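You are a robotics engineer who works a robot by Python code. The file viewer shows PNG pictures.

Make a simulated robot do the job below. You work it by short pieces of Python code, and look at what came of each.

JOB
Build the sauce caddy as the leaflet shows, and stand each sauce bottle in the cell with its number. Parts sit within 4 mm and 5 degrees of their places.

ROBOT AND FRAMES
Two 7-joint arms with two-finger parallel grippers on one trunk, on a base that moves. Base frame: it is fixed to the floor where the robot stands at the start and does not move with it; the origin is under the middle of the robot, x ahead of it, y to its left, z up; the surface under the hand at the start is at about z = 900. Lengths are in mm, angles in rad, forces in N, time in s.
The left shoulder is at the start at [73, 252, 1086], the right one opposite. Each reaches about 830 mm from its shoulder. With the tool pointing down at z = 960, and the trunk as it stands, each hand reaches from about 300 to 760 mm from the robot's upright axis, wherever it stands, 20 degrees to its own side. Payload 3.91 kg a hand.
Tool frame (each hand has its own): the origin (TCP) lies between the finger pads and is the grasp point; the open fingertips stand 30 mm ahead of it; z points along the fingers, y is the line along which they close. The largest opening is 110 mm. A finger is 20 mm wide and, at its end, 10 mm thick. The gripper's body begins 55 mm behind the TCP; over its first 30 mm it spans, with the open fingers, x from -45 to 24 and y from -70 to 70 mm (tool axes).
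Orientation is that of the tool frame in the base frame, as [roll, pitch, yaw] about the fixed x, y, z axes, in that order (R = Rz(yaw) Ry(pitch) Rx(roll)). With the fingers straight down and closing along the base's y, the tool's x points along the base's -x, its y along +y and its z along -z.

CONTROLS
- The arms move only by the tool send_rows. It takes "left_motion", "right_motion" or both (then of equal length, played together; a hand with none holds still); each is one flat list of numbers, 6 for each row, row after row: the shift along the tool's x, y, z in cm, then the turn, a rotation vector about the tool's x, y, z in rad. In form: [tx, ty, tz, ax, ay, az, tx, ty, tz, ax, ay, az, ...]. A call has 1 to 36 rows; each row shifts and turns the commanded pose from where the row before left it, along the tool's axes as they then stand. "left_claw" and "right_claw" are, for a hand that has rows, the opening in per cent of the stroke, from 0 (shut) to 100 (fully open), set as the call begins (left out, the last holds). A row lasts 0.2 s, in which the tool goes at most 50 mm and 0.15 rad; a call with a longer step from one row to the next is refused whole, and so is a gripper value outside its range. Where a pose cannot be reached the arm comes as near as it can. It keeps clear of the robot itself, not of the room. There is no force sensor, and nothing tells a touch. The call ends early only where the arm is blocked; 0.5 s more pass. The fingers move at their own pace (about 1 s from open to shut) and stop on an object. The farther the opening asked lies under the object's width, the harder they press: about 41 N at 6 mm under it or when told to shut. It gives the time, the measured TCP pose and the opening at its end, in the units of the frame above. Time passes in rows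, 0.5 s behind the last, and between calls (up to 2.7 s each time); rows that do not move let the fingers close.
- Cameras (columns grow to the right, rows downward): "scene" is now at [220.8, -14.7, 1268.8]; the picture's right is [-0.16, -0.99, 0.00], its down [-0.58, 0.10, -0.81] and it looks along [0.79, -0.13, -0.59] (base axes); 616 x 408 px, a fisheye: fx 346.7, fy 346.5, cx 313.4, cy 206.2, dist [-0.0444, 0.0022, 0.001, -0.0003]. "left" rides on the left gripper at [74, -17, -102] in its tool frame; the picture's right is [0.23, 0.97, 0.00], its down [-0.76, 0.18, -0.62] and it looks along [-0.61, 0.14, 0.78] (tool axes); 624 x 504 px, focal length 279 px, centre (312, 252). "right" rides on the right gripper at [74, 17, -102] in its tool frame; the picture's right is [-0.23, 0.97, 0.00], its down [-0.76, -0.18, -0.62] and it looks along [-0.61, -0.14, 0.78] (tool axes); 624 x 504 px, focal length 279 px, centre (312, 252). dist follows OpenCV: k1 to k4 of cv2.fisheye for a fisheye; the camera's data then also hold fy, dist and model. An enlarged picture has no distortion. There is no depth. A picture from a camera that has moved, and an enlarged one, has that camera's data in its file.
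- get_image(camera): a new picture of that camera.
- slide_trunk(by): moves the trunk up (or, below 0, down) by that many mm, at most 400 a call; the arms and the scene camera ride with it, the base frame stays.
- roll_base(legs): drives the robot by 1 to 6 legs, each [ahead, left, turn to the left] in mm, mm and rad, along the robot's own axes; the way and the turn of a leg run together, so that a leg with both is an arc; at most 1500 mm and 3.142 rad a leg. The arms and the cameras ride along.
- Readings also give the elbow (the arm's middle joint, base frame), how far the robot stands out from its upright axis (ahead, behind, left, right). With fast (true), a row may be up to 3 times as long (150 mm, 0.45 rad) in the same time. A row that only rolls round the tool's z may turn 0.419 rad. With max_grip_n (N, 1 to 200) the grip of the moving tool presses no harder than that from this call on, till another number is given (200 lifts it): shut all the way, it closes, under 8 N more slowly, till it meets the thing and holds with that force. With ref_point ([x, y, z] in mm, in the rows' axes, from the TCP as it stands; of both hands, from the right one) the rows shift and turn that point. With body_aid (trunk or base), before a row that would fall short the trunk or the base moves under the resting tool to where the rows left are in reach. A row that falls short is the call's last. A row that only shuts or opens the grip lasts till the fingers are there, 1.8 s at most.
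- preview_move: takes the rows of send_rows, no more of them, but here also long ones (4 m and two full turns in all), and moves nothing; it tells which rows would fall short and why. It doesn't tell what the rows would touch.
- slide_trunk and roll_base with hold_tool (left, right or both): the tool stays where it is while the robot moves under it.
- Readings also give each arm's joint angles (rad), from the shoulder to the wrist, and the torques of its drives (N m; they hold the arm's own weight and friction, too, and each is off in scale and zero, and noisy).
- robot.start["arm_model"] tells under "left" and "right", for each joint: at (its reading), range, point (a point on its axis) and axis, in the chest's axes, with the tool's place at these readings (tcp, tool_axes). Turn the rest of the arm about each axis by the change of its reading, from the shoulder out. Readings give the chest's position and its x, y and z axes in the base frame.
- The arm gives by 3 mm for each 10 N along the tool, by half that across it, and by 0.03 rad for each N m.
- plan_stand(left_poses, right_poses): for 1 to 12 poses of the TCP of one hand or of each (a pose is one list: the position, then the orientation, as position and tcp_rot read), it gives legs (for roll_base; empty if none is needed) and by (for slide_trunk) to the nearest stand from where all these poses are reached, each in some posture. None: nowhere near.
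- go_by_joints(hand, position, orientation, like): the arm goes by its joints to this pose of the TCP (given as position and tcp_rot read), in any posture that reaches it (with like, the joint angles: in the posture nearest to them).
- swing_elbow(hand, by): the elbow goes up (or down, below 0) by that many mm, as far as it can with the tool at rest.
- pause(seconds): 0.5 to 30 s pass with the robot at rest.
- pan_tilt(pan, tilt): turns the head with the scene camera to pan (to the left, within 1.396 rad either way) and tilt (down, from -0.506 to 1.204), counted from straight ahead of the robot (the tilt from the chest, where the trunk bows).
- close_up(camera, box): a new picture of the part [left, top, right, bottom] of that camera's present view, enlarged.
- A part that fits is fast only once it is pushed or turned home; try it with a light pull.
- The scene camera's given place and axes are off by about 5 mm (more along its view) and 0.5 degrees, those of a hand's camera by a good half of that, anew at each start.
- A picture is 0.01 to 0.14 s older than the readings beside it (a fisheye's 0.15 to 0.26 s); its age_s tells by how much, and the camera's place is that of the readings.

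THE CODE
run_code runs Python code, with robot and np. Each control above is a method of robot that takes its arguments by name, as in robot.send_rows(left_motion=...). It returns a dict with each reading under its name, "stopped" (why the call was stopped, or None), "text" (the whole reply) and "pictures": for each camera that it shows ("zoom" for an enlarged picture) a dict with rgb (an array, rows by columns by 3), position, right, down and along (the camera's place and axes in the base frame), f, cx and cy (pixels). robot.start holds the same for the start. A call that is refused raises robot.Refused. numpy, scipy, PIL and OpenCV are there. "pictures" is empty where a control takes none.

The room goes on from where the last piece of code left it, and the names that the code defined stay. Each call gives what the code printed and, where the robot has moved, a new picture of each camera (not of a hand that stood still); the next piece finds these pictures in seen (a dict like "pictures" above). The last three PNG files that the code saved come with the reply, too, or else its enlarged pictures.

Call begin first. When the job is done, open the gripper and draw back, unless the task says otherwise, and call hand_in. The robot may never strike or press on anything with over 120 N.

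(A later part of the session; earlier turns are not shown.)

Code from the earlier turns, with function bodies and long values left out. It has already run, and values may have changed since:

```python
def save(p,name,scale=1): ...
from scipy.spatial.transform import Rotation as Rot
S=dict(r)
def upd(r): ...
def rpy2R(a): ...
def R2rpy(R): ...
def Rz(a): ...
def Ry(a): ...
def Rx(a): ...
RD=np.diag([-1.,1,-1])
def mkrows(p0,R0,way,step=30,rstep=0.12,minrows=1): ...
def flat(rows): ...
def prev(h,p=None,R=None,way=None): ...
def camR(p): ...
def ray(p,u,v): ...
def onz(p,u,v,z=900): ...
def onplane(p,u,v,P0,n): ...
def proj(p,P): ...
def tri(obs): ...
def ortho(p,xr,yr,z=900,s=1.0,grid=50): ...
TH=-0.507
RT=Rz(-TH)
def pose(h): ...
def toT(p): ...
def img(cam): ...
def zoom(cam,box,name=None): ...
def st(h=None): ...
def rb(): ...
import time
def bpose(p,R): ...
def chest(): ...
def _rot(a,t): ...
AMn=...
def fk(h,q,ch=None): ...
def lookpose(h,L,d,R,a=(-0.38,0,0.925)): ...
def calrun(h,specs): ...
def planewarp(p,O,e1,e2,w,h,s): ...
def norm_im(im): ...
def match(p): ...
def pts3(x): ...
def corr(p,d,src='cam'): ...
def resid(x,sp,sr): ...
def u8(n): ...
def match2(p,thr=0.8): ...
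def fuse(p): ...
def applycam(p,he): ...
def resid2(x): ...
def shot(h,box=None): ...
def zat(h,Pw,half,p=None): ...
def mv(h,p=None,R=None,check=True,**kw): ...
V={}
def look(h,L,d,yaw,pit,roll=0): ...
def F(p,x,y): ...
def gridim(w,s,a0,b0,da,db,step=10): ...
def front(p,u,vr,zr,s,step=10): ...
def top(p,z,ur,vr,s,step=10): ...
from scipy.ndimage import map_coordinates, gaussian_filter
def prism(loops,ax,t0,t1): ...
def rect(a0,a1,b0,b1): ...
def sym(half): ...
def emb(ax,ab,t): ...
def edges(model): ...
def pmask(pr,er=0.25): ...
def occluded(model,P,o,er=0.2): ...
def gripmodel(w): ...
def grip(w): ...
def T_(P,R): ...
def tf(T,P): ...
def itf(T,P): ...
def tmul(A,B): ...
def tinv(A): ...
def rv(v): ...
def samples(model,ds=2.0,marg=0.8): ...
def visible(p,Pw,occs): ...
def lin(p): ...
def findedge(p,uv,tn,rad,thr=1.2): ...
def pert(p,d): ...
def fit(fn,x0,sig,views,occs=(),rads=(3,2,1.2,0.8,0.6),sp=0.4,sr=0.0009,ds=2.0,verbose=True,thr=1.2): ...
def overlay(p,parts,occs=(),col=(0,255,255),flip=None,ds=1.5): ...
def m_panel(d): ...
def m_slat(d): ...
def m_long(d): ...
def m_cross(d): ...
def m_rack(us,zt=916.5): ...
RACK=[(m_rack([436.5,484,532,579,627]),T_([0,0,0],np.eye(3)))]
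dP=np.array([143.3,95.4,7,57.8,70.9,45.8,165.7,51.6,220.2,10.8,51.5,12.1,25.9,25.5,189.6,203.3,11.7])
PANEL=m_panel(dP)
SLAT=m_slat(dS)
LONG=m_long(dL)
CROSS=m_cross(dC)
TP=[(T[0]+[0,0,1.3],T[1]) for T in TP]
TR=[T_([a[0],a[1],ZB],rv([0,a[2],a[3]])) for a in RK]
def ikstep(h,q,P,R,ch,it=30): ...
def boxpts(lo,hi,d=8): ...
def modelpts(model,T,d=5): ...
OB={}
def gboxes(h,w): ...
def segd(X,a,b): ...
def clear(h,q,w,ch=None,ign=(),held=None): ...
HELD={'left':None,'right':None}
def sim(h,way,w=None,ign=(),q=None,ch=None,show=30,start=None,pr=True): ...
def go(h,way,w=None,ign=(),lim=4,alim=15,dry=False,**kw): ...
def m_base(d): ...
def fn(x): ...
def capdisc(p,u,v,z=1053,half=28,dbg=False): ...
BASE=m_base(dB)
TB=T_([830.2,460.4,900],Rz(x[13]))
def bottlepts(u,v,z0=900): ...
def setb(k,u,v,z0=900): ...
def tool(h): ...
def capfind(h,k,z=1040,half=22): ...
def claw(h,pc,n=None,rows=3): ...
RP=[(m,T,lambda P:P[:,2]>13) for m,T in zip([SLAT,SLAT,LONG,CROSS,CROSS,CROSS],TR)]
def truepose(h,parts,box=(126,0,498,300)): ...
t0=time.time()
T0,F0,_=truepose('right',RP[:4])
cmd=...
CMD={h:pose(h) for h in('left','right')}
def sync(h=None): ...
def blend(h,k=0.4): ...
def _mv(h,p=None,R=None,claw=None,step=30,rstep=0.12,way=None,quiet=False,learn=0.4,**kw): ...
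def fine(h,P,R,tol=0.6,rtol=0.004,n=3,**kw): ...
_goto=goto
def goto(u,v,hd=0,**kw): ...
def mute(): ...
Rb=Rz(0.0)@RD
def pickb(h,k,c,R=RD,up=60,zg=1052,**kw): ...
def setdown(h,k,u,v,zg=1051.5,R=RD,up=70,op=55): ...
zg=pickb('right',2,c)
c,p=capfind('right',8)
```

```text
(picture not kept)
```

```python
c6,_=capfind('right',6,half=30); setb(6,c6[0],c6[1]); c5,_=capfind('right',5); setb(5,c5[0],c5[1])
zg=pickb('right',8,c)
go('right',[([800,180,1115],RD),([790,-60,1115],RD),([565,-62,1115],RD)])
setdown('right',8,565,-62,zg)
go('right',[([600,-62,1220],RD),([770,200,1220],RD)])
mute()
```

```text
cap 6 [ 979.   351.2 1040. ] 9.0 12.2
cap 5 [ 922.   232.4 1040. ] 9.0 12.2
fine err [ 1.06 -0.9  -0.34] [-2.  -0.7  0.6]
right at [ 844.7  225.9 1052.6] err [-0.4 -0.5  0.6] [-2. -0.  2.] w 60.5 q [1.64, 0.66, -1.5, 1.26, -1.63, 1.58, -2.24] el [ 630.    5. 1239.]
right width 24.8
grasp at [ 844.63  225.9  1052.43]
right at [ 846.5  226.5 1112.6] err [1.4 0.1 0.6] [-2. -1.  2.] w 24.8 q [1.74, 0.65, -1.5, 1.24, -1.58, 1.67, -2.25] el [ 632.    8. 1272.]
right at [ 564.1  -63.3 1113.7] err [-0.9 -1.3 -1.3] [ 5.  1. -6.] w 24.8 q [1.76, 1.94, -1.45, 2.35, -1.46, 1.71, -2.41] el [ 316. -242. 1256.]
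right at [ 564.6  -60.2 1052.8] err [-0.4  1.8  1.1] [-3. -2.  2.] w 24.8 q [1.69, 1.94, -1.63, 2.36, -1.62, 1.52, -2.42] el [ 315. -242. 1258.]
right width 60.8
right at [ 566.8  -61.6 1121.6] err [ 1.8  0.4 -0.8] [-4. -2.  2.] w 60.8 q [1.78, 1.92, -1.42, 2.35, -1.44, 1.74, -2.41] el [ 322. -237. 1254.]
right at [ 769.4  201.7 1220. ] err [-0.6  1.7 -0. ] [-4. -1.  2.] w 60.8 q [1.98, 0.81, -1.52, 1.56, -1.38, 1.83, -2.06] el [ 608.  -45. 1327.]
at 220 s; pictures: scene, right, m.png
```

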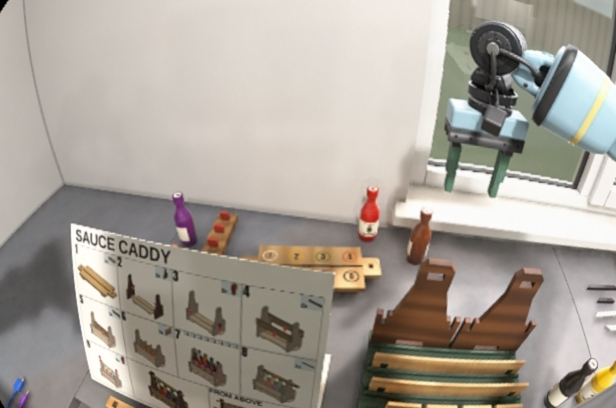

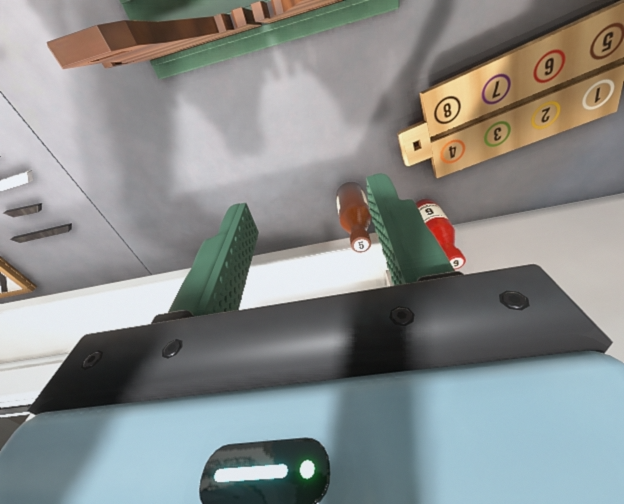

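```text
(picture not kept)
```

```python
go('right',([680,120,1280],RD),quiet=True)
goto(215,440,0.6)
yb=0.1946; Rg=Rz(yb-np.pi/2)@RD; Gt=tf(TB,[0,-134,39])
go('right',([800,280,1240],Rz(-0.9)@RD))
path=[(Gt+[0,0,150],Rg),(Gt,Rg),([815,300,939],Rz(0.03-np.pi/2)@RD),([808,250,939],Rz(-np.pi/2)@RD),([808,50,939],None),([797,-149,939],None)]
for i in range(1,len(path)+1): sim('right',path[:i],w=70,ign=('base','table'))
print(prev('right',way=path)); mute()
```

```text
robot uv [227.3 331.8] head 0.302 chest [ 214.  328. 1262.] out [420.0, 280.0, 640.0, 600.0] trunk [-512.0, 2.0]
robot uv [218.2 439. ] head 0.596 chest [ 204.  432. 1262.] out [420.0, 280.0, 640.0, 601.0] trunk [-513.0, 2.0]
right at [ 799.2  279.3 1240.5] err [-0.8 -0.7  0.5] [-0.  6. -1.] w 60.8 q [2.2, 1.26, -1.66, 1.68, -1.37, 1.93, -1.19] el [ 632.   47. 1316.]
sim right err 0.0 q [1.92, 1.13, -1.8, 1.53, -1.48, 1.53, -0.78] el [ 661.   90. 1287.] {}
sim right err 0.0 q [1.65, 1.07, -1.9, 1.45, -1.55, 1.2, -0.79] el [ 670.  109. 1239.] {'b6/body': 29, 'panelL/fore': 34, 'panelR/fore': 40, 'panelR/upper': 44}
sim right err 0.0 q [1.67, 1.21, -1.92, 1.66, -1.62, 1.19, -0.54] el [ 649.   66. 1243.] {'panelL/fore': 22, 'panelR/fore': 26, 'b6/body': 29, 'panelR/upper': 44}
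sim right err 0.0 q [1.68, 1.34, -1.93, 1.71, -1.64, 1.19, -0.59] el [ 625.   30. 1245.] {'panelR/fore': 11, 'b5/body': 18, 'panelL/fore': 22, 'b6/body': 29, 'panelR/upper': 44}
sim right err 0.0 q [1.68, 1.69, -1.94, 1.55, -1.56, 1.17, -1.12] el [ 540.  -47. 1248.] {'panelR/fore': -5, 'b5/body': 18, 'panelL/fore': 22, 'b6/body': 29, 'panelR/upper': 44}
sim right err 0.0 q [1.7, 1.73, -2.08, 0.96, -1.26, 1.16, -1.81] el [ 527.  -55. 1244.] {'panelR/fore': -5, 'b5/body': 18, 'panelL/fore': 22, 'b6/body': 29, 'panelR/upper': 44}
every row is in reach
at 227 s; pictures: scene, right, left, m.png
```

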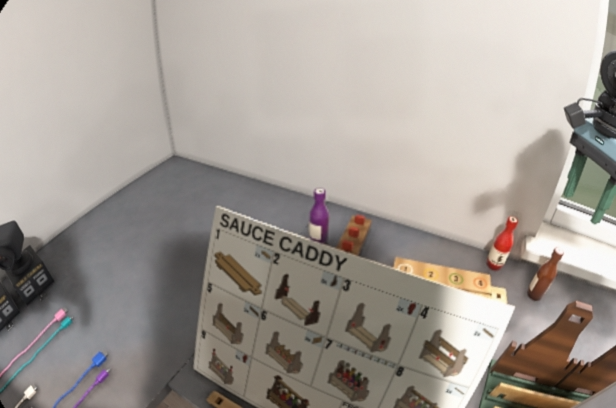

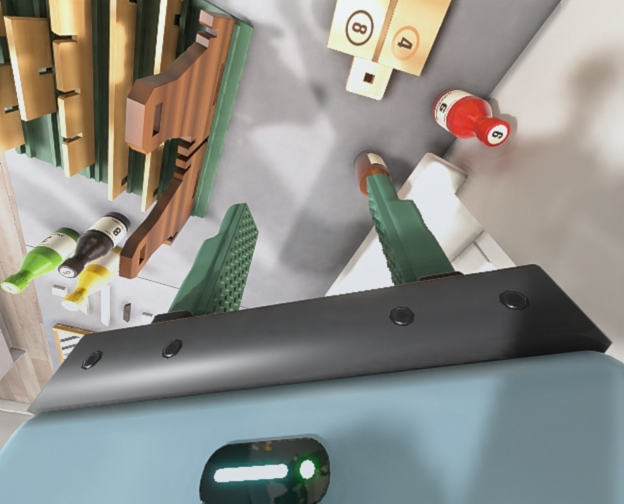

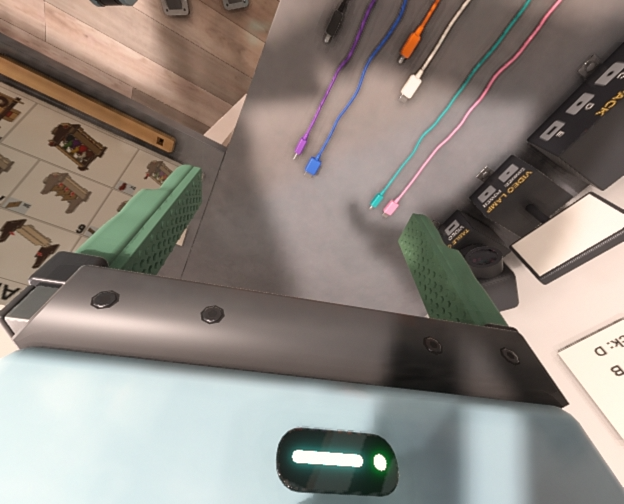

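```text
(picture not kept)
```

```python
def elbow(h,by):
    r=upd(robot.swing_elbow(hand=h,by=by)); upd(robot.pause(seconds=0.5)); sync(h); st(h)
go('right',(Gt+[0,0,150],Rg))
elbow('right',120)
for i in range(2,len(path)+1): sim('right',path[1:i],w=70,ign=('base','table'))
p=shot('right'); V['h']=[zat('right',tf(TB,[0,-120,25]),70,p)]
def fitpose(model,T,views,mask=None,sig=(3,3,1.5,.002,.002,.03),occs=(),**kw):
    f=lambda x:[(model,(T[0]+x[:3],rv(x[3:])@T[1]))+((mask,) if mask else ())]
    x,sd,vw=fit(f,np.zeros(6),sig,views,occs=occs,**kw); print('d',x[:3],(x[3:]*1000).round(1),'sd',sd[:3],(sd[3:]*1000).round(1))
    return f(x)[0][1],vw
BM=lambda P:np.abs(P[:,1])<146
TB,vw=fitpose(BASE,TB,[V['h'],V['g'][1:3],[V['f'][1]]],BM); print(TB[0]); save(overlay(vw[0][0],[(BASE,TB)]),'a.png')
```

```text
right at [ 856.   329.2 1090.2] err [-0.1  0.3  1.2] [-1.  1.  3.] w 60.8 q [1.9, 1.13, -1.79, 1.52, -1.48, 1.54, -0.79] el [ 663.   91. 1286.]
right [ 856.3  329.  1089.9] x [-0.199, 0.98, -0.0] z [-0.002, -0.0, -1.0] w 60.8 q [2.39, 0.97, -2.53, 1.53, -1.16, 1.24, -0.86] el [ 655.  117. 1369.]
sim right err 0.0 q [2.05, 0.91, -2.55, 1.45, -1.21, 0.92, -0.85] el [ 681.  147. 1307.] {'b6/body': 29}
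sim right err 0.0 q [2.11, 1.07, -2.55, 1.67, -1.4, 0.95, -0.56] el [ 663.   96. 1304.] {'b6/body': 29, 'panelL/fore': 38}
sim right err 0.0 q [2.16, 1.24, -2.55, 1.72, -1.49, 1.01, -0.59] el [ 638.   49. 1289.] {'b5/body': 18, 'b6/body': 29, 'panelL/fore': 34, 'panelR/fore': 37}
sim right err 0.0 q [2.33, 1.77, -2.45, 1.55, -1.69, 1.31, -1.12] el [ 528.  -51. 1210.] {'panelR/fore': -8, 'b5/body': 18, 'b6/body': 29, 'panelL/fore': 34}
sim right err 0.0 q [2.37, 1.85, -2.36, 0.97, -1.63, 1.36, -1.78] el [ 510.  -58. 1196.] {'panelR/fore': -8, 'b5/body': 18, 'b6/body': 29, 'panelL/fore': 34}
fit: n 784 of 788 inl(<.25mm) 0.85 med 0.1 cam shifts 0.4
d [-0.   -0.03 -0.26] [ 0.1 -0.4  0. ] sd [0.31 0.29 0.35] [1.2 1.2 0.8]
[830.2  460.37 899.74]
at 231 s; pictures: scene, right, a.png
```

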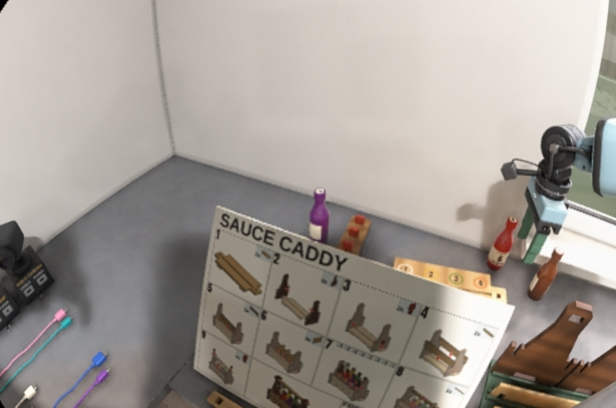

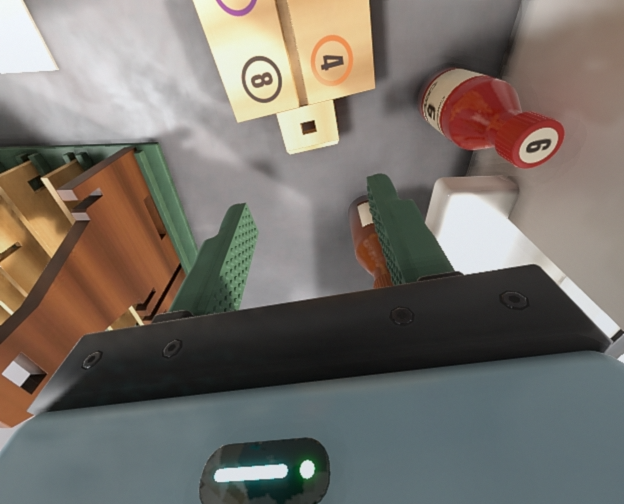

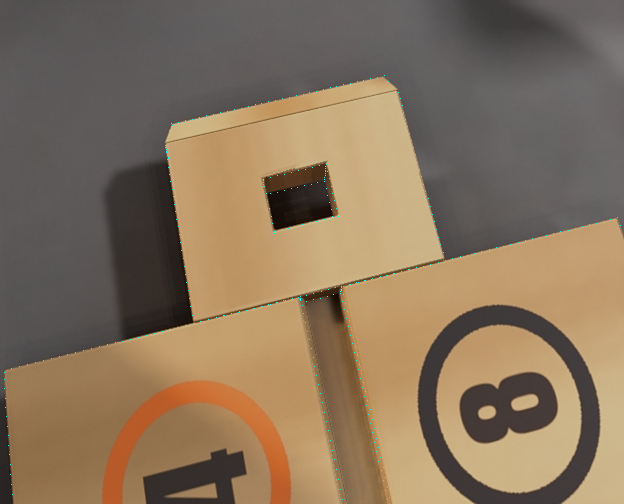

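```python
def now(h,ign=('table',),show=40):
    d=clear(h,np.array(S[h+'_joint angles']),S[h+'_width'],None,ign,HELD[h]); print('now',{k[0]+'/'+k[1]:round(float(v)) for k,v in sorted(d.items(),key=lambda t:t[1]) if v<show})
Gt=tf(TB,[0,-133,39.5])
go('right',(Gt+[0,0,60],Rg),claw=68); now('right')
go('right',(Gt,Rg),ign=('base',),step=12); now('right',ign=('base',))
claw('right',0,40)
TBh=tmul(tinv(tool('right')),TB); del OB['base']
go('right',(Gt+[0,0,2],Rg),quiet=True)
go('right',([822,300,941],Rz(0.07-np.pi/2)@RD),step=8,rstep=0.03); now('right')
mute()
```

```text
right at [856.9 330.6 999.7] err [1.  0.8 0.4] [ 2. -3. -5.] w 74.8 q [2.05, 1.03, -2.3, 1.5, -1.35, 1.16, -0.8] el [ 672.  110. 1303.]
now {'b6/body': 38}
near {'table/finger': 7}
right at [855.7 330.4 937.6] err [-0.2  0.5 -1.6] [ 2. -2. -4.] w 74.8 q [1.83, 1.02, -2.18, 1.45, -1.43, 1.09, -0.79] el [ 676.  118. 1266.]
now {'table/finger': 5, 'b6/body': 29}
right width 49.9
near {'table/finger': 9}
near {'table/finger': 8, 'panelL/fore': 33}
right at [822.  300.5 940.4] err [ 0.   0.5 -0.6] [-1.  3. -2.] w 49.9 q [1.84, 1.16, -2.15, 1.63, -1.53, 1.12, -0.6] el [ 657.   81. 1267.]
now {'panelL/fore': 32, 'b5/body': 34}
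at 238 s; pictures: scene, right, m.png
```

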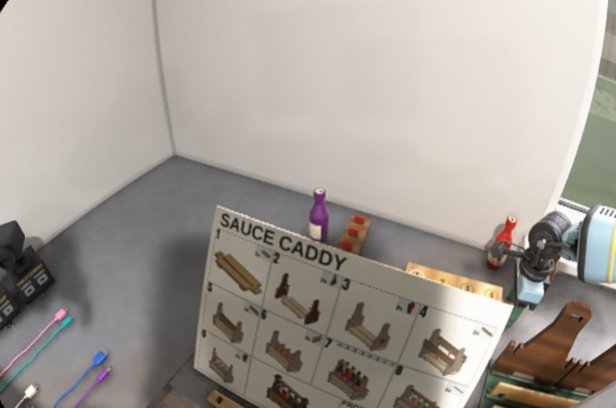

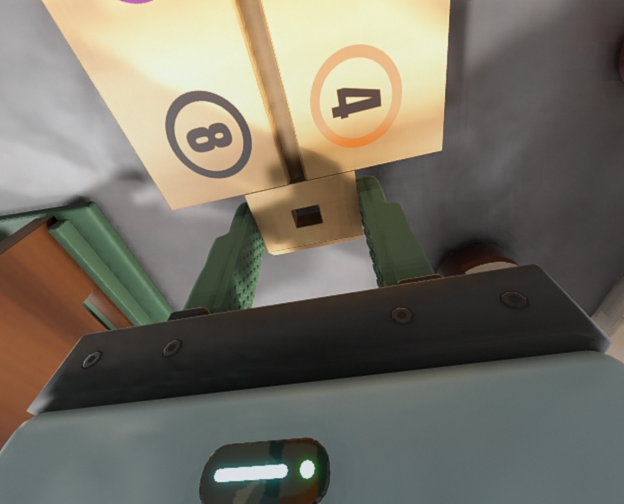

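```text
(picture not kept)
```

```python
def chest_at(u,v,hd):
    u0,v0,h0=(lambda x,y,h:(*(RT@np.array([x,y,0]))[:2],h-TH))(*S['robot x, y, heading']); c,C=chest(); R=Rz(hd-h0)
    return np.array([u,v,0])+R@(c-[u0,v0,0]),R@C
def ikq3(h,P,R,ch,q3,q=None):
    q=np.array(S[h+'_joint angles']) if q is None else np.array(q); rg=AMn[h]['rg']; p0,R0=fk(h,q,ch)[:2]; v=Rot.from_matrix(R0.T@R).as_rotvec()
    for k in range(1,9): q,e=ikstep(h,q,p0+(np.array(P)-p0)*k/8,R0@rv(v*k/8),ch)
    for k in range(25):
        p,Rr,pts,axs=fk(h,q,ch); J=np.vstack([np.cross(axs,p-pts).T/300,axs.T]); nl=np.linalg.svd(J)[2][-1]
        if abs(q3-q[2])<0.02 or abs(nl[2])<0.05: break
        q=np.clip(q+nl*np.clip((q3-q[2])/nl[2],-0.15,0.15),rg[:,0],rg[:,1]); q,e=ikstep(h,q,np.array(P,float),R,ch)
    return q,e
Rd=Rz(-np.pi/2)@RD
for stn in [(218,439,0.6),(218,330,0.6),(218,230,0.6),(225,150,0.5),(215,520,0.7)]:
    ch=chest_at(*stn); out=[]
    for v in(300,260,220,180,140,100,60,0,-148):
        q,e=ikq3('right',[812,v,941],Rd,ch,-2.0); d=clear('right',q,50,ch,('table',)); out.append((v,round(min(x for k,x in d.items() if k[1] in('fore','upper')))) if e<1e-3 else (v,None))
    print(stn,out)
```

```text
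(218, 439, 0.6) [(300, 23), (260, 18), (220, 8), (180, 2), (140, -2), (100, 2), (60, 15), (0, 43), (-148, 112)]
(218, 330, 0.6) [(300, 36), (260, 27), (220, 21), (180, 16), (140, 16), (100, 23), (60, 36), (0, 66), (-148, 111)]
(218, 230, 0.6) [(300, 37), (260, 33), (220, 31), (180, 29), (140, 31), (100, 39), (60, 50), (0, 78), (-148, 125)]
(225, 150, 0.5) [(300, 16), (260, 21), (220, 25), (180, 28), (140, 34), (100, 44), (60, 56), (0, 82), (-148, 145)]
(215, 520, 0.7) [(300, 9), (260, 14), (220, 8), (180, -4), (140, -10), (100, -12), (60, -5), (0, 20), (-148, None)]
at 238 s; pictures: none, as the robot has not moved
```

```python
goto(218,245,0.596,hold_tool='right'); st('right'); now('right')
for v in(260,210,160):
    go('right',([812,v,941],Rd),step=10,rstep=0.03,ign=('table',)); now('right')
upd(robot.pan_tilt(pan=-0.65,tilt=0.62)); mute()
```

```text
robot uv [218.2 439. ] head 0.596 chest [ 203.  432. 1262.] out [499.0, 280.0, 640.0, 619.0] trunk [-513.0, 2.0]
robot uv [212.8 243. ] head 0.594 chest [ 204.  238. 1262.] out [607.0, 280.0, 640.0, 514.0] trunk [-513.0, 1.0]
right [822.6 299.2 940.5] x [-0.066, 0.998, 0.006] z [-0.003, 0.006, -1.0] w 49.9 q [1.72, 0.66, -2.02, 1.31, -1.43, 1.15, -0.43] el [ 693.   47. 1251.]
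now {'b5/body': 31, 'panelR/fore': 40}
near {'panelR/fore': 36}
right at [811.4 259.3 941.5] err [-0.6 -0.7  0.5] [ 0. -1. -1.] w 49.9 q [1.75, 0.79, -2.05, 1.46, -1.48, 1.14, -0.32] el [ 691.    3. 1259.]
now {'b5/body': 17, 'panelR/fore': 36}
near {'panelR/fore': 32}
right at [812.1 210.9 940.8] err [ 0.1  0.9 -0.2] [ 6. -1. -1.] w 49.9 q [1.76, 0.92, -2.06, 1.55, -1.52, 1.13, -0.36] el [ 686.  -42. 1258.]
now {'b5/body': 15, 'panelR/fore': 32}
near {'panelR/fore': 30}
right at [811.5 159.5 941.3] err [-0.5 -0.5  0.3] [ 1. -2. -0.] w 49.9 q [1.78, 1.06, -2.07, 1.63, -1.56, 1.13, -0.42] el [ 671.  -82. 1260.]
now {'panelR/fore': 30, 'b5/body': 40}
at 249 s; pictures: scene, right, left, m.png
```

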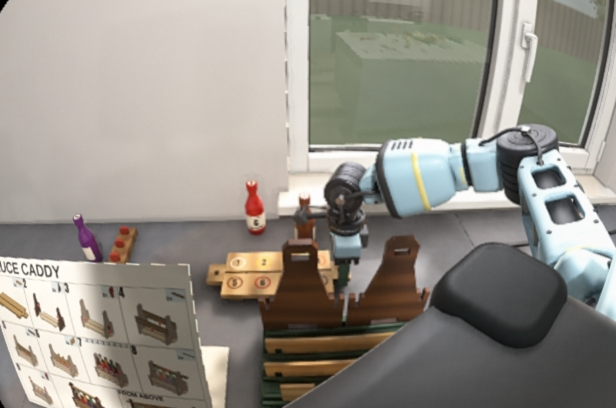

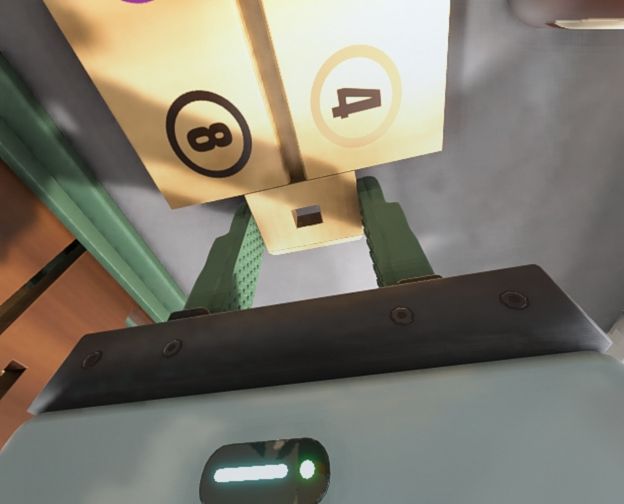

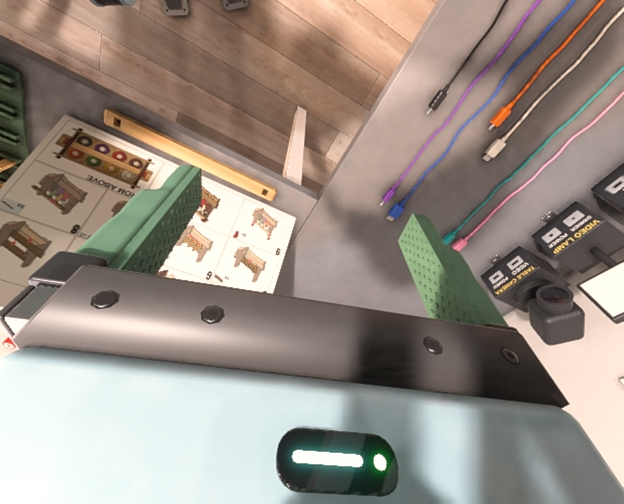

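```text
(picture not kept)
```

```python
for u,v in((812,110),(810,60),(803,-40),(795,-148)):
    go('right',([u,v,941],Rd),step=12,ign=('table',),quiet=True)
_mv('right',[795,-148,939.3],Rd,learn=0)
TB=tmul(tool('right'),TBh); print(TB[0],Rot.from_matrix(TB[1]).as_rotvec())
claw('right',68)
go('right',([795,-148,1090],Rd),ign=('table',))
TB=T_([TB[0][0],TB[0][1],900],Rz(Rot.from_matrix(TB[1]).as_rotvec()[2]))
V['i']=[zat('right',tf(TB,[0,-120,25]),70)]
go('right',([790,-120,1170],RD@Ry(-0.0)),claw=100)
goto(225,20,0.0)
upd(robot.pan_tilt(pan=-0.05,tilt=0.72)); mute()
```

```text
near {'panelR/fore': 31}
near {'panelR/fore': 39}
right at [ 794.8 -147.9  939.5] err [-0.2  0.1  0.2] [ 3.  0. -7.] w 49.9 q [1.81, 1.74, -2.05, 1.59, -1.6, 1.2, -1.1] el [ 525. -248. 1242.]
[795.48 -15.4  901.8 ] [ 0.  0. -0.]
right width 74.5
right at [ 792.4 -147.8 1089.7] err [-2.6  0.2 -0.3] [4. 1. 3.] w 74.5 q [2.02, 1.81, -1.75, 1.68, -1.63, 1.71, -1.11] el [ 508. -258. 1239.]
right at [ 792.2 -121.2 1171.4] err [ 2.2 -1.2  1.4] [ 3. -4.  5.] w 109.5 q [1.99, 1.73, -1.49, 1.69, -1.57, 1.92, -2.59] el [ 530. -248. 1250.]
robot uv [212.8 242.9] head 0.594 chest [ 204.  239. 1260.] out [320.0, 280.0, 640.0, 691.0] trunk [-513.0, 1.0]
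STOPPED: stopped in leg 1: the robot was blocked (the scanner: something stands in the base's way); the commanded pose is now the measured one
robot uv [223.5  62.9] head 0.597 chest [ 215.   56. 1260.] out [321.0, 280.0, 640.0, 691.0] trunk [-511.0, 3.0]
at 273 s; pictures: scene, right, left, m.png
```

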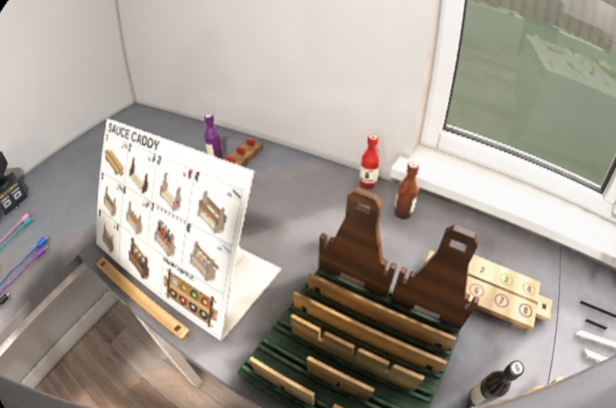

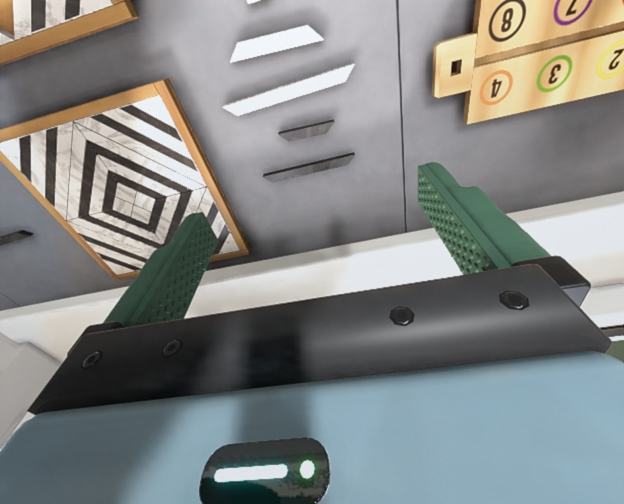

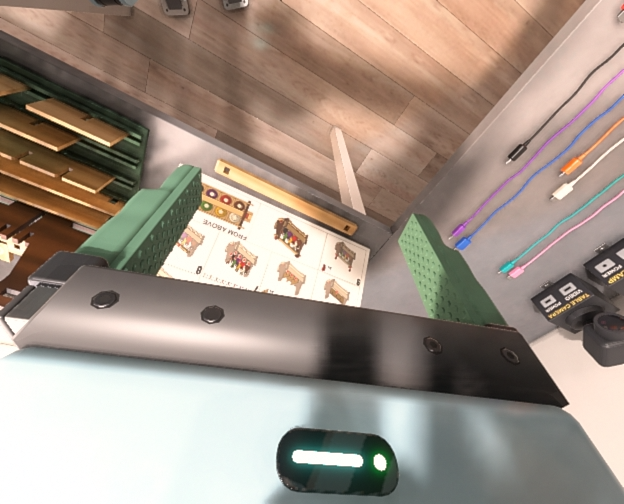

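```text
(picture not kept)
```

```python
go('right',([700,-60,1270],Rz(0.4)@RD@Ry(-0.2)))
goto(223.5,62.9,0.0)
upd(robot.pan_tilt(pan=-0.15,tilt=0.7)); st(); mute()
```

```text
right at [ 702.   -60.3 1270.3] err [ 2.  -0.3  0.3] [-3. -1. -4.] w 109.5 q [2.08, 1.3, -1.31, 2.13, -1.31, 1.94, -2.07] el [ 635. -343. 1308.]
robot uv [223.5  62.9] head 0.597 chest [ 213.   55. 1260.] out [359.0, 280.0, 640.0, 636.0] trunk [-511.0, 3.0]
robot uv [225.7  62.1] head -0.018 chest [ 210.   64. 1261.] out [360.0, 280.0, 640.0, 636.0] trunk [-513.0, 2.0]
left [ 494.5  441.8 1299.6] x [-0.947, 0.321, 0.003] z [-0.005, -0.005, -1.0] w 110.0 q [2.73, 1.34, -1.91, 2.1, 2.14, -2.02, 0.55] el [ 303.  630. 1341.]
right [ 544.9 -311.9 1269.8] x [-0.958, 0.208, -0.2] z [0.194, -0.047, -0.98] w 109.5 q [2.08, 1.3, -1.31, 2.13, -1.31, 1.94, -2.07] el [ 327. -504. 1309.]
at 280 s; pictures: scene, right, left, m.png
```

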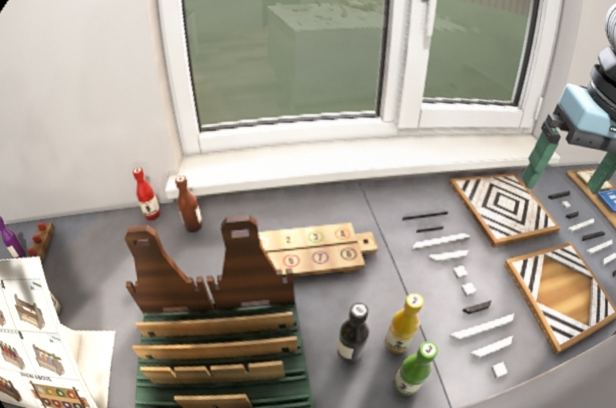

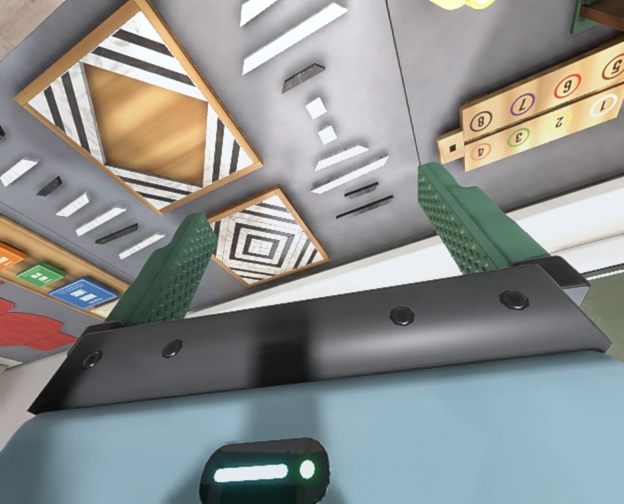

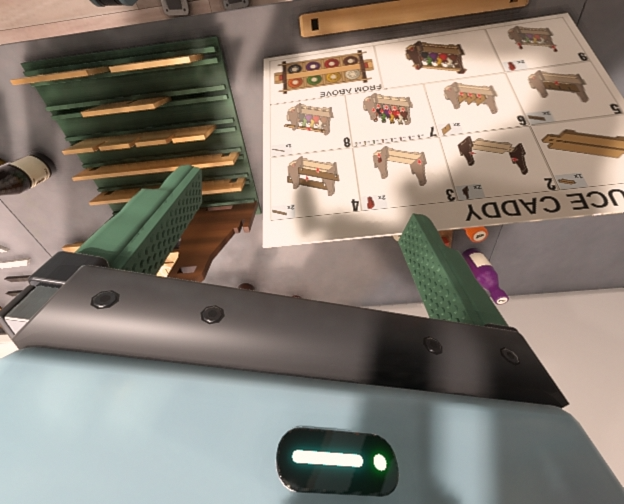

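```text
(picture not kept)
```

```python
OB['base']=modelpts(BASE,TB)
P,R=look('right',tf(TB,[0,-125,20]),260,0.8,0.5); print(P)
go('right',[([620,-300,1200],Rz(0.4)@RD@Ry(-0.4)),(P,R)])
p=shot('right'); V['j']=[zat('right',tf(TB,[0,-120,20]),75,p),zat('right',tf(TB,[0,80,20]),75,p),zat('right',[690,60,915],60,p)]
P,R=look('right',tf(TB,[0,-20,20]),330,0,-0.05); print(P)
go('right',[([720,-200,1190],RD@Ry(-0.2)),(P+[0,0,40],R)])
p=shot('right'); V['k']=[zat('right',tf(TB,[0,-90,20]),75,p),zat('right',tf(TB,[0,90,20]),75,p),p]
TB,vw=fitpose(BASE,TB,[V['i'],V['j'][:2],V['k'][:2]],BM,occs=[(PANEL,TP[0])]); print(TB[0])
save(np.hstack([overlay(vw[1][0],[(BASE,TB)]),V['j'][2]['rgb'][::-1,::-1]]),'a.png')
```

```text
[ 745.64 -215.49 1029.66]
Traceback (most recent call last):
  File "code50", line 4, in <module>
    go('right',[([620,-300,1200],Rz(0.4)@RD@Ry(-0.4)),(P,R)])
    ~~^^^^^^^^^^^^^^^^^^^^^^^^^^^^^^^^^^^^^^^^^^^^^^^^^^^^^^^
  File "code33", line 11, in go
    return mv(h,way=way,**kw)
  File "code24", line 13, in mv
    if not t.startswith('every'): raise RuntimeError(t)
                                  ^^^^^^^^^^^^^^^^^^^^^
RuntimeError: right hand would fall short: row 7, 8 (row 7: joint 7 at its end (1 is at the shoulder); short by 29.0 mm and 0.07 rad; another posture of the arm reaches the last pose; with body_aid the robot looks for a place from which the rows are in reach)
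at 280 s; pictures: scene
```

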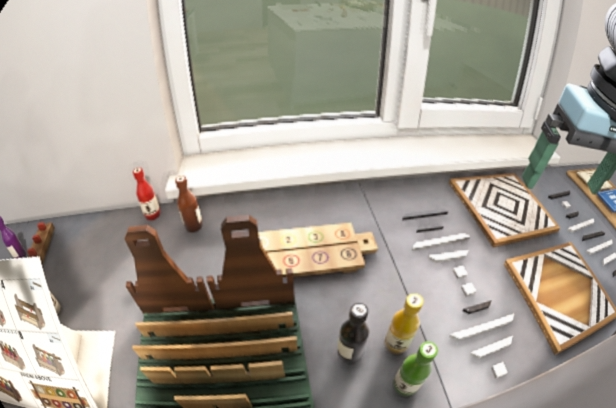

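```python
P,R=look('right',tf(TB,[0,-125,20]),250,0.25,0.55); print(P)
go('right',[([680,-250,1200],Rz(0.2)@RD@Ry(-0.4)),(P+[0,0,25],R)])
p=shot('right'); V['j']=[zat('right',tf(TB,[0,-120,20]),75,p),zat('right',tf(TB,[0,30,20]),75,p)]
P,R=look('right',tf(TB,[0,-20,20]),330,0,-0.05); print(P)
go('right',[([720,-150,1190],RD@Ry(-0.2)),(P+[0,0,40],R)])
p=shot('right'); V['k']=[zat('right',tf(TB,[0,-90,20]),75,p),zat('right',tf(TB,[0,90,20]),75,p),p]
TB,vw=fitpose(BASE,TB,[V['i'],V['j'][:2],V['k'][:2]],BM,occs=[(PANEL,TP[0])]); print(TB[0])
save(np.hstack([overlay(vw[1][0],[(BASE,TB)]),overlay(vw[2][1],[(BASE,TB)])]),'a.png')
```

```text
[ 716.27 -178.02 1019.21]
right at [ 715.3 -177.6 1044.7] err [-1.   0.4  0.5] [ 2. -2.  3.] w 109.5 q [1.55, 0.96, -1.56, 2.0, -2.11, 1.13, -2.26] el [ 433. -452. 1229.]
[ 754.21  -52.4  1125.56]
right at [ 753.5  -49.7 1166.7] err [-0.8  2.7  1.1] [-1. -1. -3.] w 109.5 q [1.82, 0.3, -1.47, 1.2, -1.47, 1.78, -2.25] el [ 550. -265. 1302.]
fit: n 1035 of 1068 inl(<.25mm) 0.75 med 0.141 cam shifts 0.67
d [ 0.29  0.8  -0.71] [-0.   3.3  3. ] sd [0.27 0.26 0.29] [0.9 1.1 0.7]
[795.78 -14.6  899.29]
at 285 s; pictures: scene, right, a.png
```

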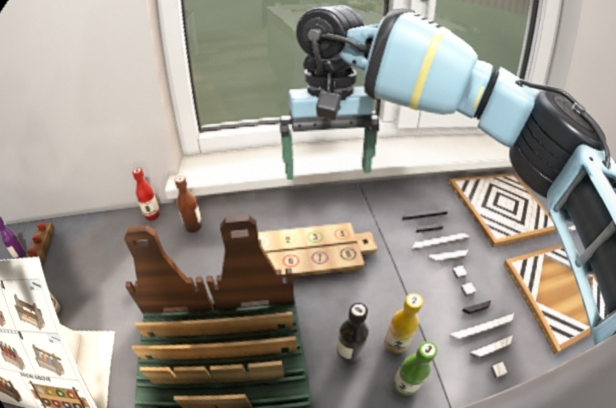

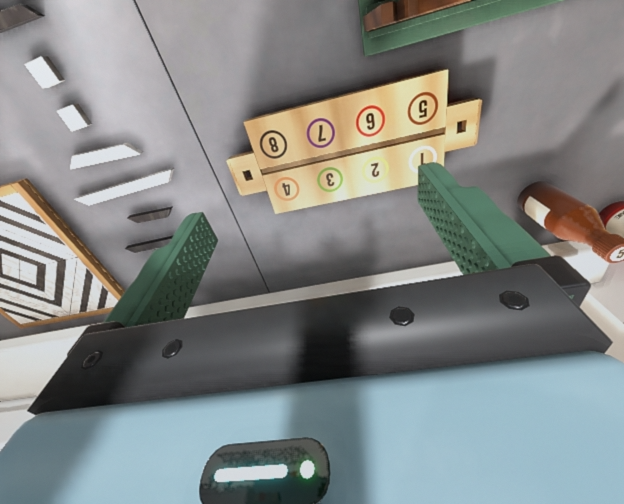

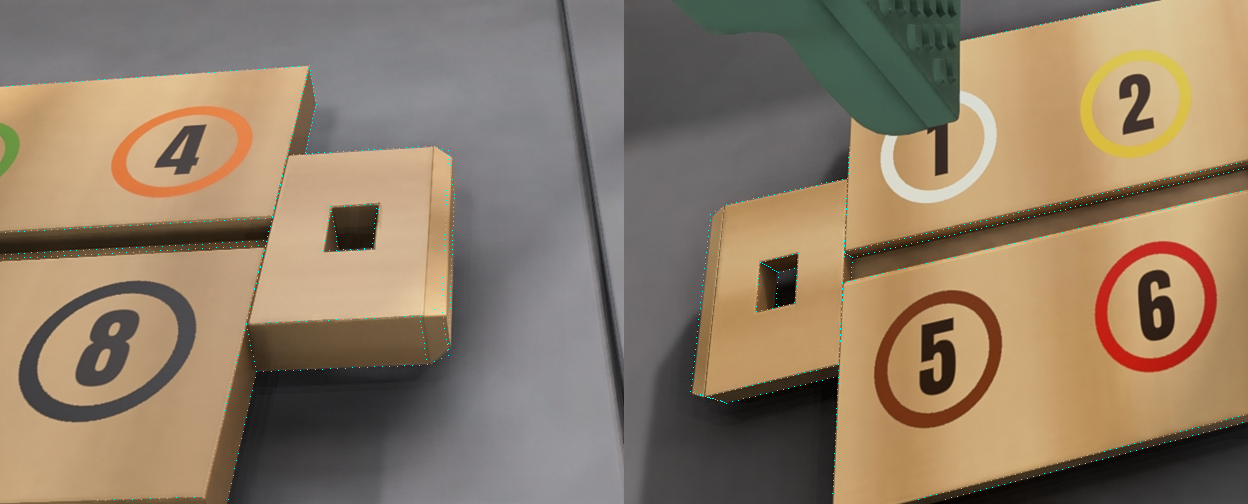

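```python
dB=np.array([225.2,121.3,24.2,8.4,6,49.8,300,130.1,10.1,13.05,24.2]); BASE=m_base(dB)
TB=T_([TB[0][0],TB[0][1],900],Rz(Rot.from_matrix(TB[1]).as_rotvec()[2])); print(TB[0],Rot.from_matrix(TB[1]).as_rotvec()*1000); OB['base']=modelpts(BASE,TB)
Rp=TP[0][1]@Rz(-np.pi/2)@RD; G=tf(TP[0],[0,0,200])
go('right',[([730,0,1230],RD),(G+[0,0,110],Rp)],claw=42)
p=shot('right'); V['l']=[zat('right',tf(TP[0],[0,10,200]),70,p),zat('right',tf(TP[0],[0,55,90]),50,p)]
PM=lambda P:P[:,2]>12
Tn,vw=fitpose(PANEL,TP[0],[V['l'],V['a'][2:3],V['b'][2:3]],PM,sig=(1,1,1,.002,.01,.01),occs=[(PANEL,TP[1])])
save(np.hstack([overlay(q,[(PANEL,Tn)]) for q in vw[0]]),'a.png')
```

```text
[795.78 -14.6  900.  ] [ 0.    0.   -1.96]
right at [ 678.9   92.3 1218.6] err [0.5 0.1 1.3] [ 4.  2. -3.] w 46.8 q [2.03, 0.06, -1.57, 1.26, -1.26, 1.68, -0.37] el [ 547. -181. 1365.]
fit: n 1347 of 1423 inl(<.25mm) 0.77 med 0.098 cam shifts 0.5
d [-0.02 -0.29  0.1 ] [-0.2  1.3  0.6] sd [0.27 0.27 0.26] [0.6 0.7 0.9]
at 289 s; pictures: scene, right, a.png
```

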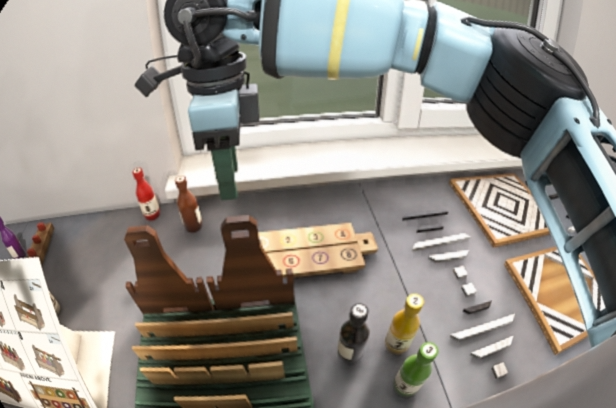

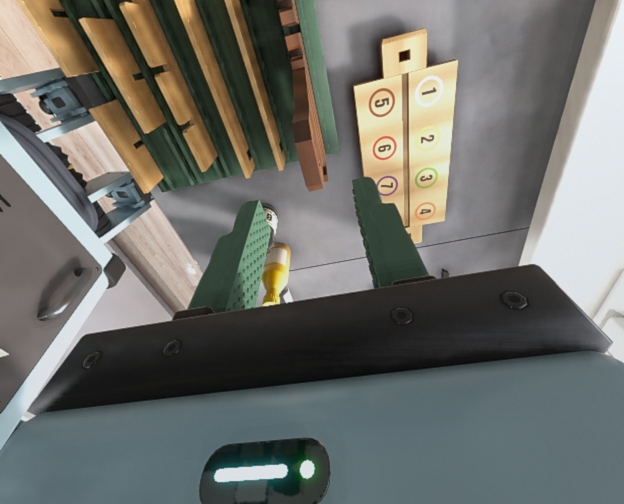

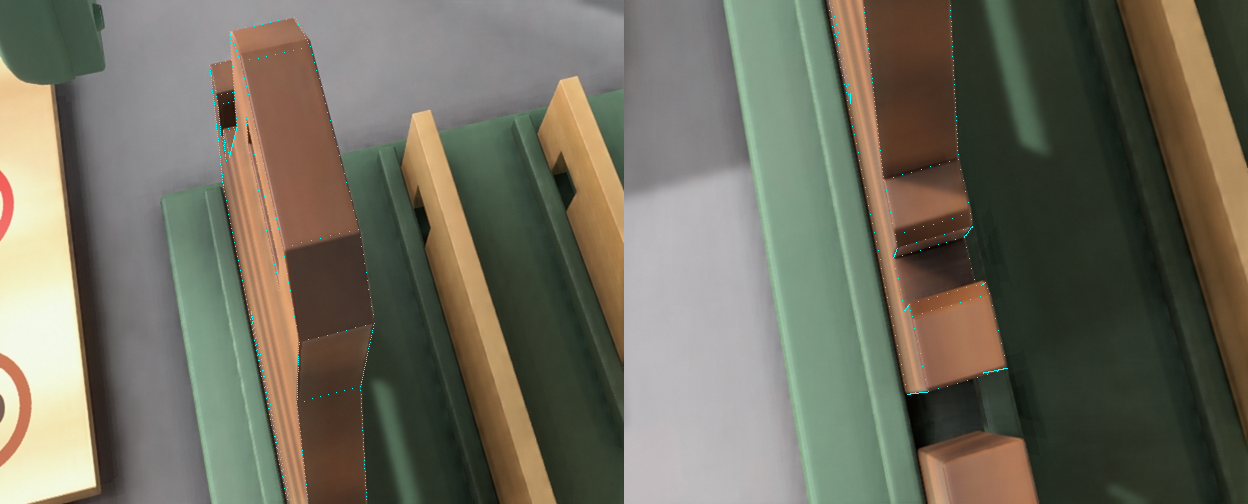

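```python
TP[0]=Tn; Rp=TP[0][1]@Rz(-np.pi/2)@RD; G=tf(TP[0],[0,0,200])
go('right',(G+[0,0,65],Rp),quiet=True); fine('right',G+[0,0,65],Rp,n=2)
go('right',(G,Rp),step=12); 
claw('right',0,60)
Tg=tool('right'); TH_=tmul(tinv(Tg),TP[0]); print('in hand',TH_[0],(Rot.from_matrix(TH_[1]@(Rz(-np.pi/2)@RD)).as_rotvec()*1000).round(1))
del OB['panelR']
go('right',(G+[0,-2,25],Rp),step=8,quiet=True)
go('right',[(G+[10,-30,60],Rp)],step=15)
def inhand(h,model,Th,spots,mask=None,extra=(),sig=(1.5,1,1.5,.01,.015,.01),rads=(2,1.2,0.8,0.6),name='a.png'):
    """pose of held part in tool frame from the holding camera (no pose noise)"""
    p=shot(h); T=tmul(p['tool'],Th); ps=[zat(h,tf(T,s),hf,p) for s,hf in spots]; Tt=ps[0]['tool']
    f=lambda x:[(model,tmul(Tt,(Th[0]+x[:3],rv(x[3:])@Th[1])))+((mask,) if mask else ())]
    x,sd,vw=fit(f,np.zeros(6),sig,[ps],sp=1e-3,sr=1e-6,rads=rads); print('inhand d',x[:3],(x[3:]*1000).round(1),'sd',sd[:3],(sd[3:]*1000).round(1))
    if name: save(np.hstack([overlay(q,f(x)) for q in vw[0][:2]]),name)
    return (Th[0]+x[:3],rv(x[3:])@Th[1])
TH1=inhand('right',PANEL,TH_,[([0,20,180],70),([0,55,80],55)])
print(TH1[0],tf(TH1,[0,0,19]))
```

```text
fine err [ 0.09 -0.47 -0.2 ] [-5.3 -0.3 -1.7]
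right at [ 678.    93.7 1107. ] err [-0.6  1.8 -0.4] [ 3. -2. -1.] w 46.8 q [1.87, 0.08, -1.69, 1.37, -1.38, 1.5, -0.32] el [ 555. -192. 1312.]
right width 11.8
in hand [ -2.46   0.13 199.48] [ 2.2 -3.5 -1. ]
right at [ 689.6   60.9 1167.2] err [ 0.9 -1.  -0.2] [-0.  1.  5.] w 11.8 q [1.95, 0.14, -1.63, 1.35, -1.32, 1.6, -0.39] el [ 546. -210. 1343.]
fit: n 205 of 221 inl(<.25mm) 0.85 med 0.065 cam shifts 0.0
inhand d [-0.33  0.3   0.36] [-2.5  1.1  0.2] sd [0.13 0.07 0.84] [0.6 1.6 1.4]
[ -2.79   0.43 199.84] [ -2.75   0.42 180.84]
at 297 s; pictures: scene, right, a.png
```

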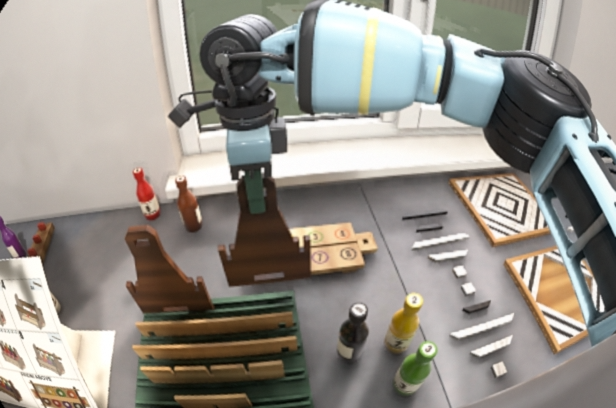

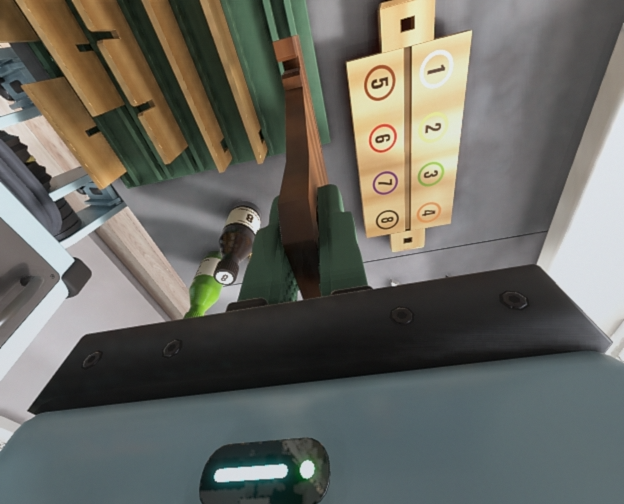

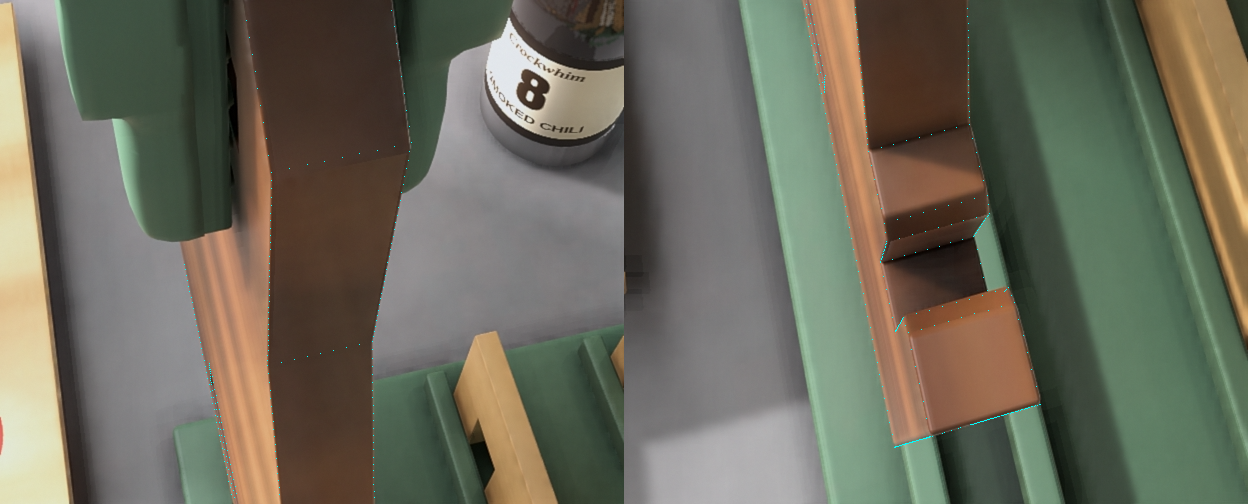

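```python
Tt=tool('right'); Tp=tmul(Tt,TH1); sz=zat('scene',tf(Tp,[0,0,70]),60)
def fn(x):
    d=dP.copy(); d[[1,4,6,8,11,12,14,15]]+=x[0]; d[11]+=x[1]; d[12]+=x[2]
    return [(m_panel(d),(Tp[0]-[0,0,x[0]],Tp[1]),lambda P:P[:,2]<150)]
def scenefit(sz,parts,occs=(),rads=(8,6,4,2,1.2,0.8)):
    x,sd,vw=fit(lambda x:parts,[0],[1],[sz if isinstance(sz,list) else [sz]],occs=occs,rads=rads); return vw[0]
s2=scenefit(sz,fn([0,0,0]))
x,sd,vw=fit(fn,[0,0,0],[2,.5,.5],[s2],rads=(2,1.2,0.8,0.6)); print(x,sd, vw[0][0]['position']-sz['position'])
save(overlay(vw[0][0],fn(x)),'a.png')
```

```text
fit: n 163 of 395 inl(<.25mm) 0.61 med 0.148 cam shifts 5.8
fit: n 177 of 393 inl(<.25mm) 0.59 med 0.127 cam shifts 4.73
[ 0.55  0.01 -0.34] [0.68 0.5  0.37] [-4.9  -6.25  6.09]
at 297 s; pictures: a.png
```

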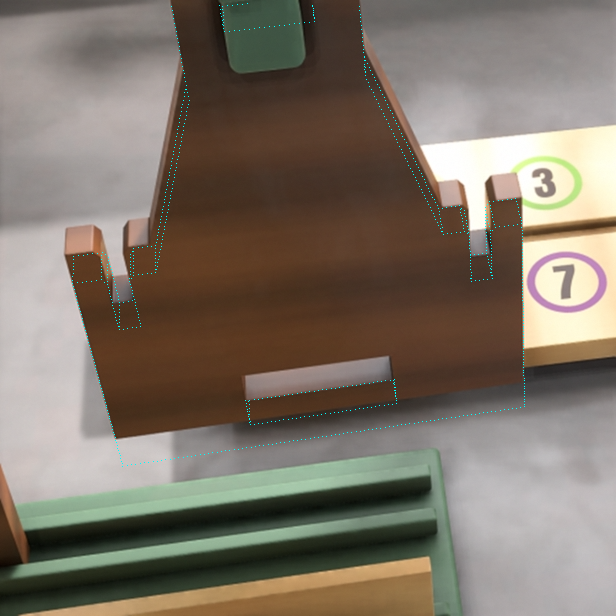

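```python
def coarse(p,parts,occs=(),R=45):
    Pw=[];tg=[]
    for pt in parts:
        I,t=samples(pt[0],2.5); A,B=edges(pt[0]); L=A[I]+(B-A)[I]*t[:,None]; k=pt[2](L) if len(pt)>2 else np.ones(len(L),bool)
        Pw.append(tf(pt[1],L[k])); d=(B-A)[I][k]@pt[1][1].T; tg.append(d/np.linalg.norm(d,axis=1)[:,None])
    Pw=np.vstack(Pw);tg=np.vstack(tg); ok=visible(p,Pw,[(q[0],q[1]) for q in parts]+list(occs)); uv=proj(p,Pw[ok]); t2=proj(p,Pw[ok]+tg[ok])-uv; t2/=np.linalg.norm(t2,axis=1)[:,None]
    g=gaussian_filter(lin(p),(1,1,0)); gy,gx=np.gradient(g,axis=(0,1)); gx=np.pad(gx,((R,R),(R,R),(0,0)));gy=np.pad(gy,((R,R),(R,R),(0,0))); acc=0
    for (u,v),(a,b) in zip(np.round(uv).astype(int),t2):
        acc=acc+np.sqrt(np.minimum(np.linalg.norm(-b*gx[v:v+2*R+1,u:u+2*R+1]+a*gy[v:v+2*R+1,u:u+2*R+1],axis=2),6))
    j,i=np.unravel_index(acc.argmax(),acc.shape); c=uv.mean(0)
    d0=ray(p,*(c+[i-R,j-R])); d1=ray(p,*c); w=np.cross(d0,d1); q=dict(p)
    for k in('right','down','along'): q[k]=rv(w)@p[k]
    return q,w
SHE=np.zeros(6)
def scam(p):
    q=dict(p); C=camR(p).T; q['position']=np.array(p['position'])+C@SHE[:3]; q['right'],q['down'],q['along']=(C@rv(SHE[3:])).T; return q
HP=(PANEL,Tp,lambda P:P[:,2]<150)
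known=[(m,T,lambda P:P[:,2]>13) for m,T in zip([SLAT,SLAT,LONG],TR)]+[(PANEL,TP[1],PM),(BASE,TB,BM),HP]
g=[zat('scene',P,45) for P in ([680,243,1050],[800,-90,920],[600,100,950],[600,250,950],tf(Tp,[0,0,60]))]
ws=[coarse(p,known,RACK)[1] for p in g]; print(np.array(ws)*1000)
w=np.median(ws,0); g2=[dict(p,right=rv(w)@p['right'],down=rv(w)@p['down'],along=rv(w)@p['along']) for p in g]
g3=scenefit(g2,known,RACK,rads=(3,2,1.2,0.8))
C=camR(g[0]).T; SHE=np.r_[C.T@(g3[0]['position']-g[0]['position']),Rot.from_matrix(C.T@camR(g3[0]).T).as_rotvec()]; print(SHE[:3],SHE[3:]*1000)
x,sd,vw=fit(fn,[0,0,0],[2,.5,.5],[g3[4:]],rads=(1.5,1.2,0.8,0.6)); print(x,sd)
save(overlay(vw[0][0],fn(x)),'a.png')
```

```text
[[-8.61 16.35  0.38]
 [-2.34 11.74 -4.88]
 [-8.4  14.31 -2.54]
 [-9.83 15.13  0.65]
 [-7.48 15.78 -6.38]]
fit: n 1963 of 2299 inl(<.25mm) 0.79 med 0.144 cam shifts 5.11
[5.08 4.17 2.98] [-6.89 -3.68 -8.49]
fit: n 214 of 363 inl(<.25mm) 0.66 med 0.099 cam shifts 6.34
[-1.07  0.27 -0.07] [0.4  0.33 0.28]
at 297 s; pictures: a.png
```

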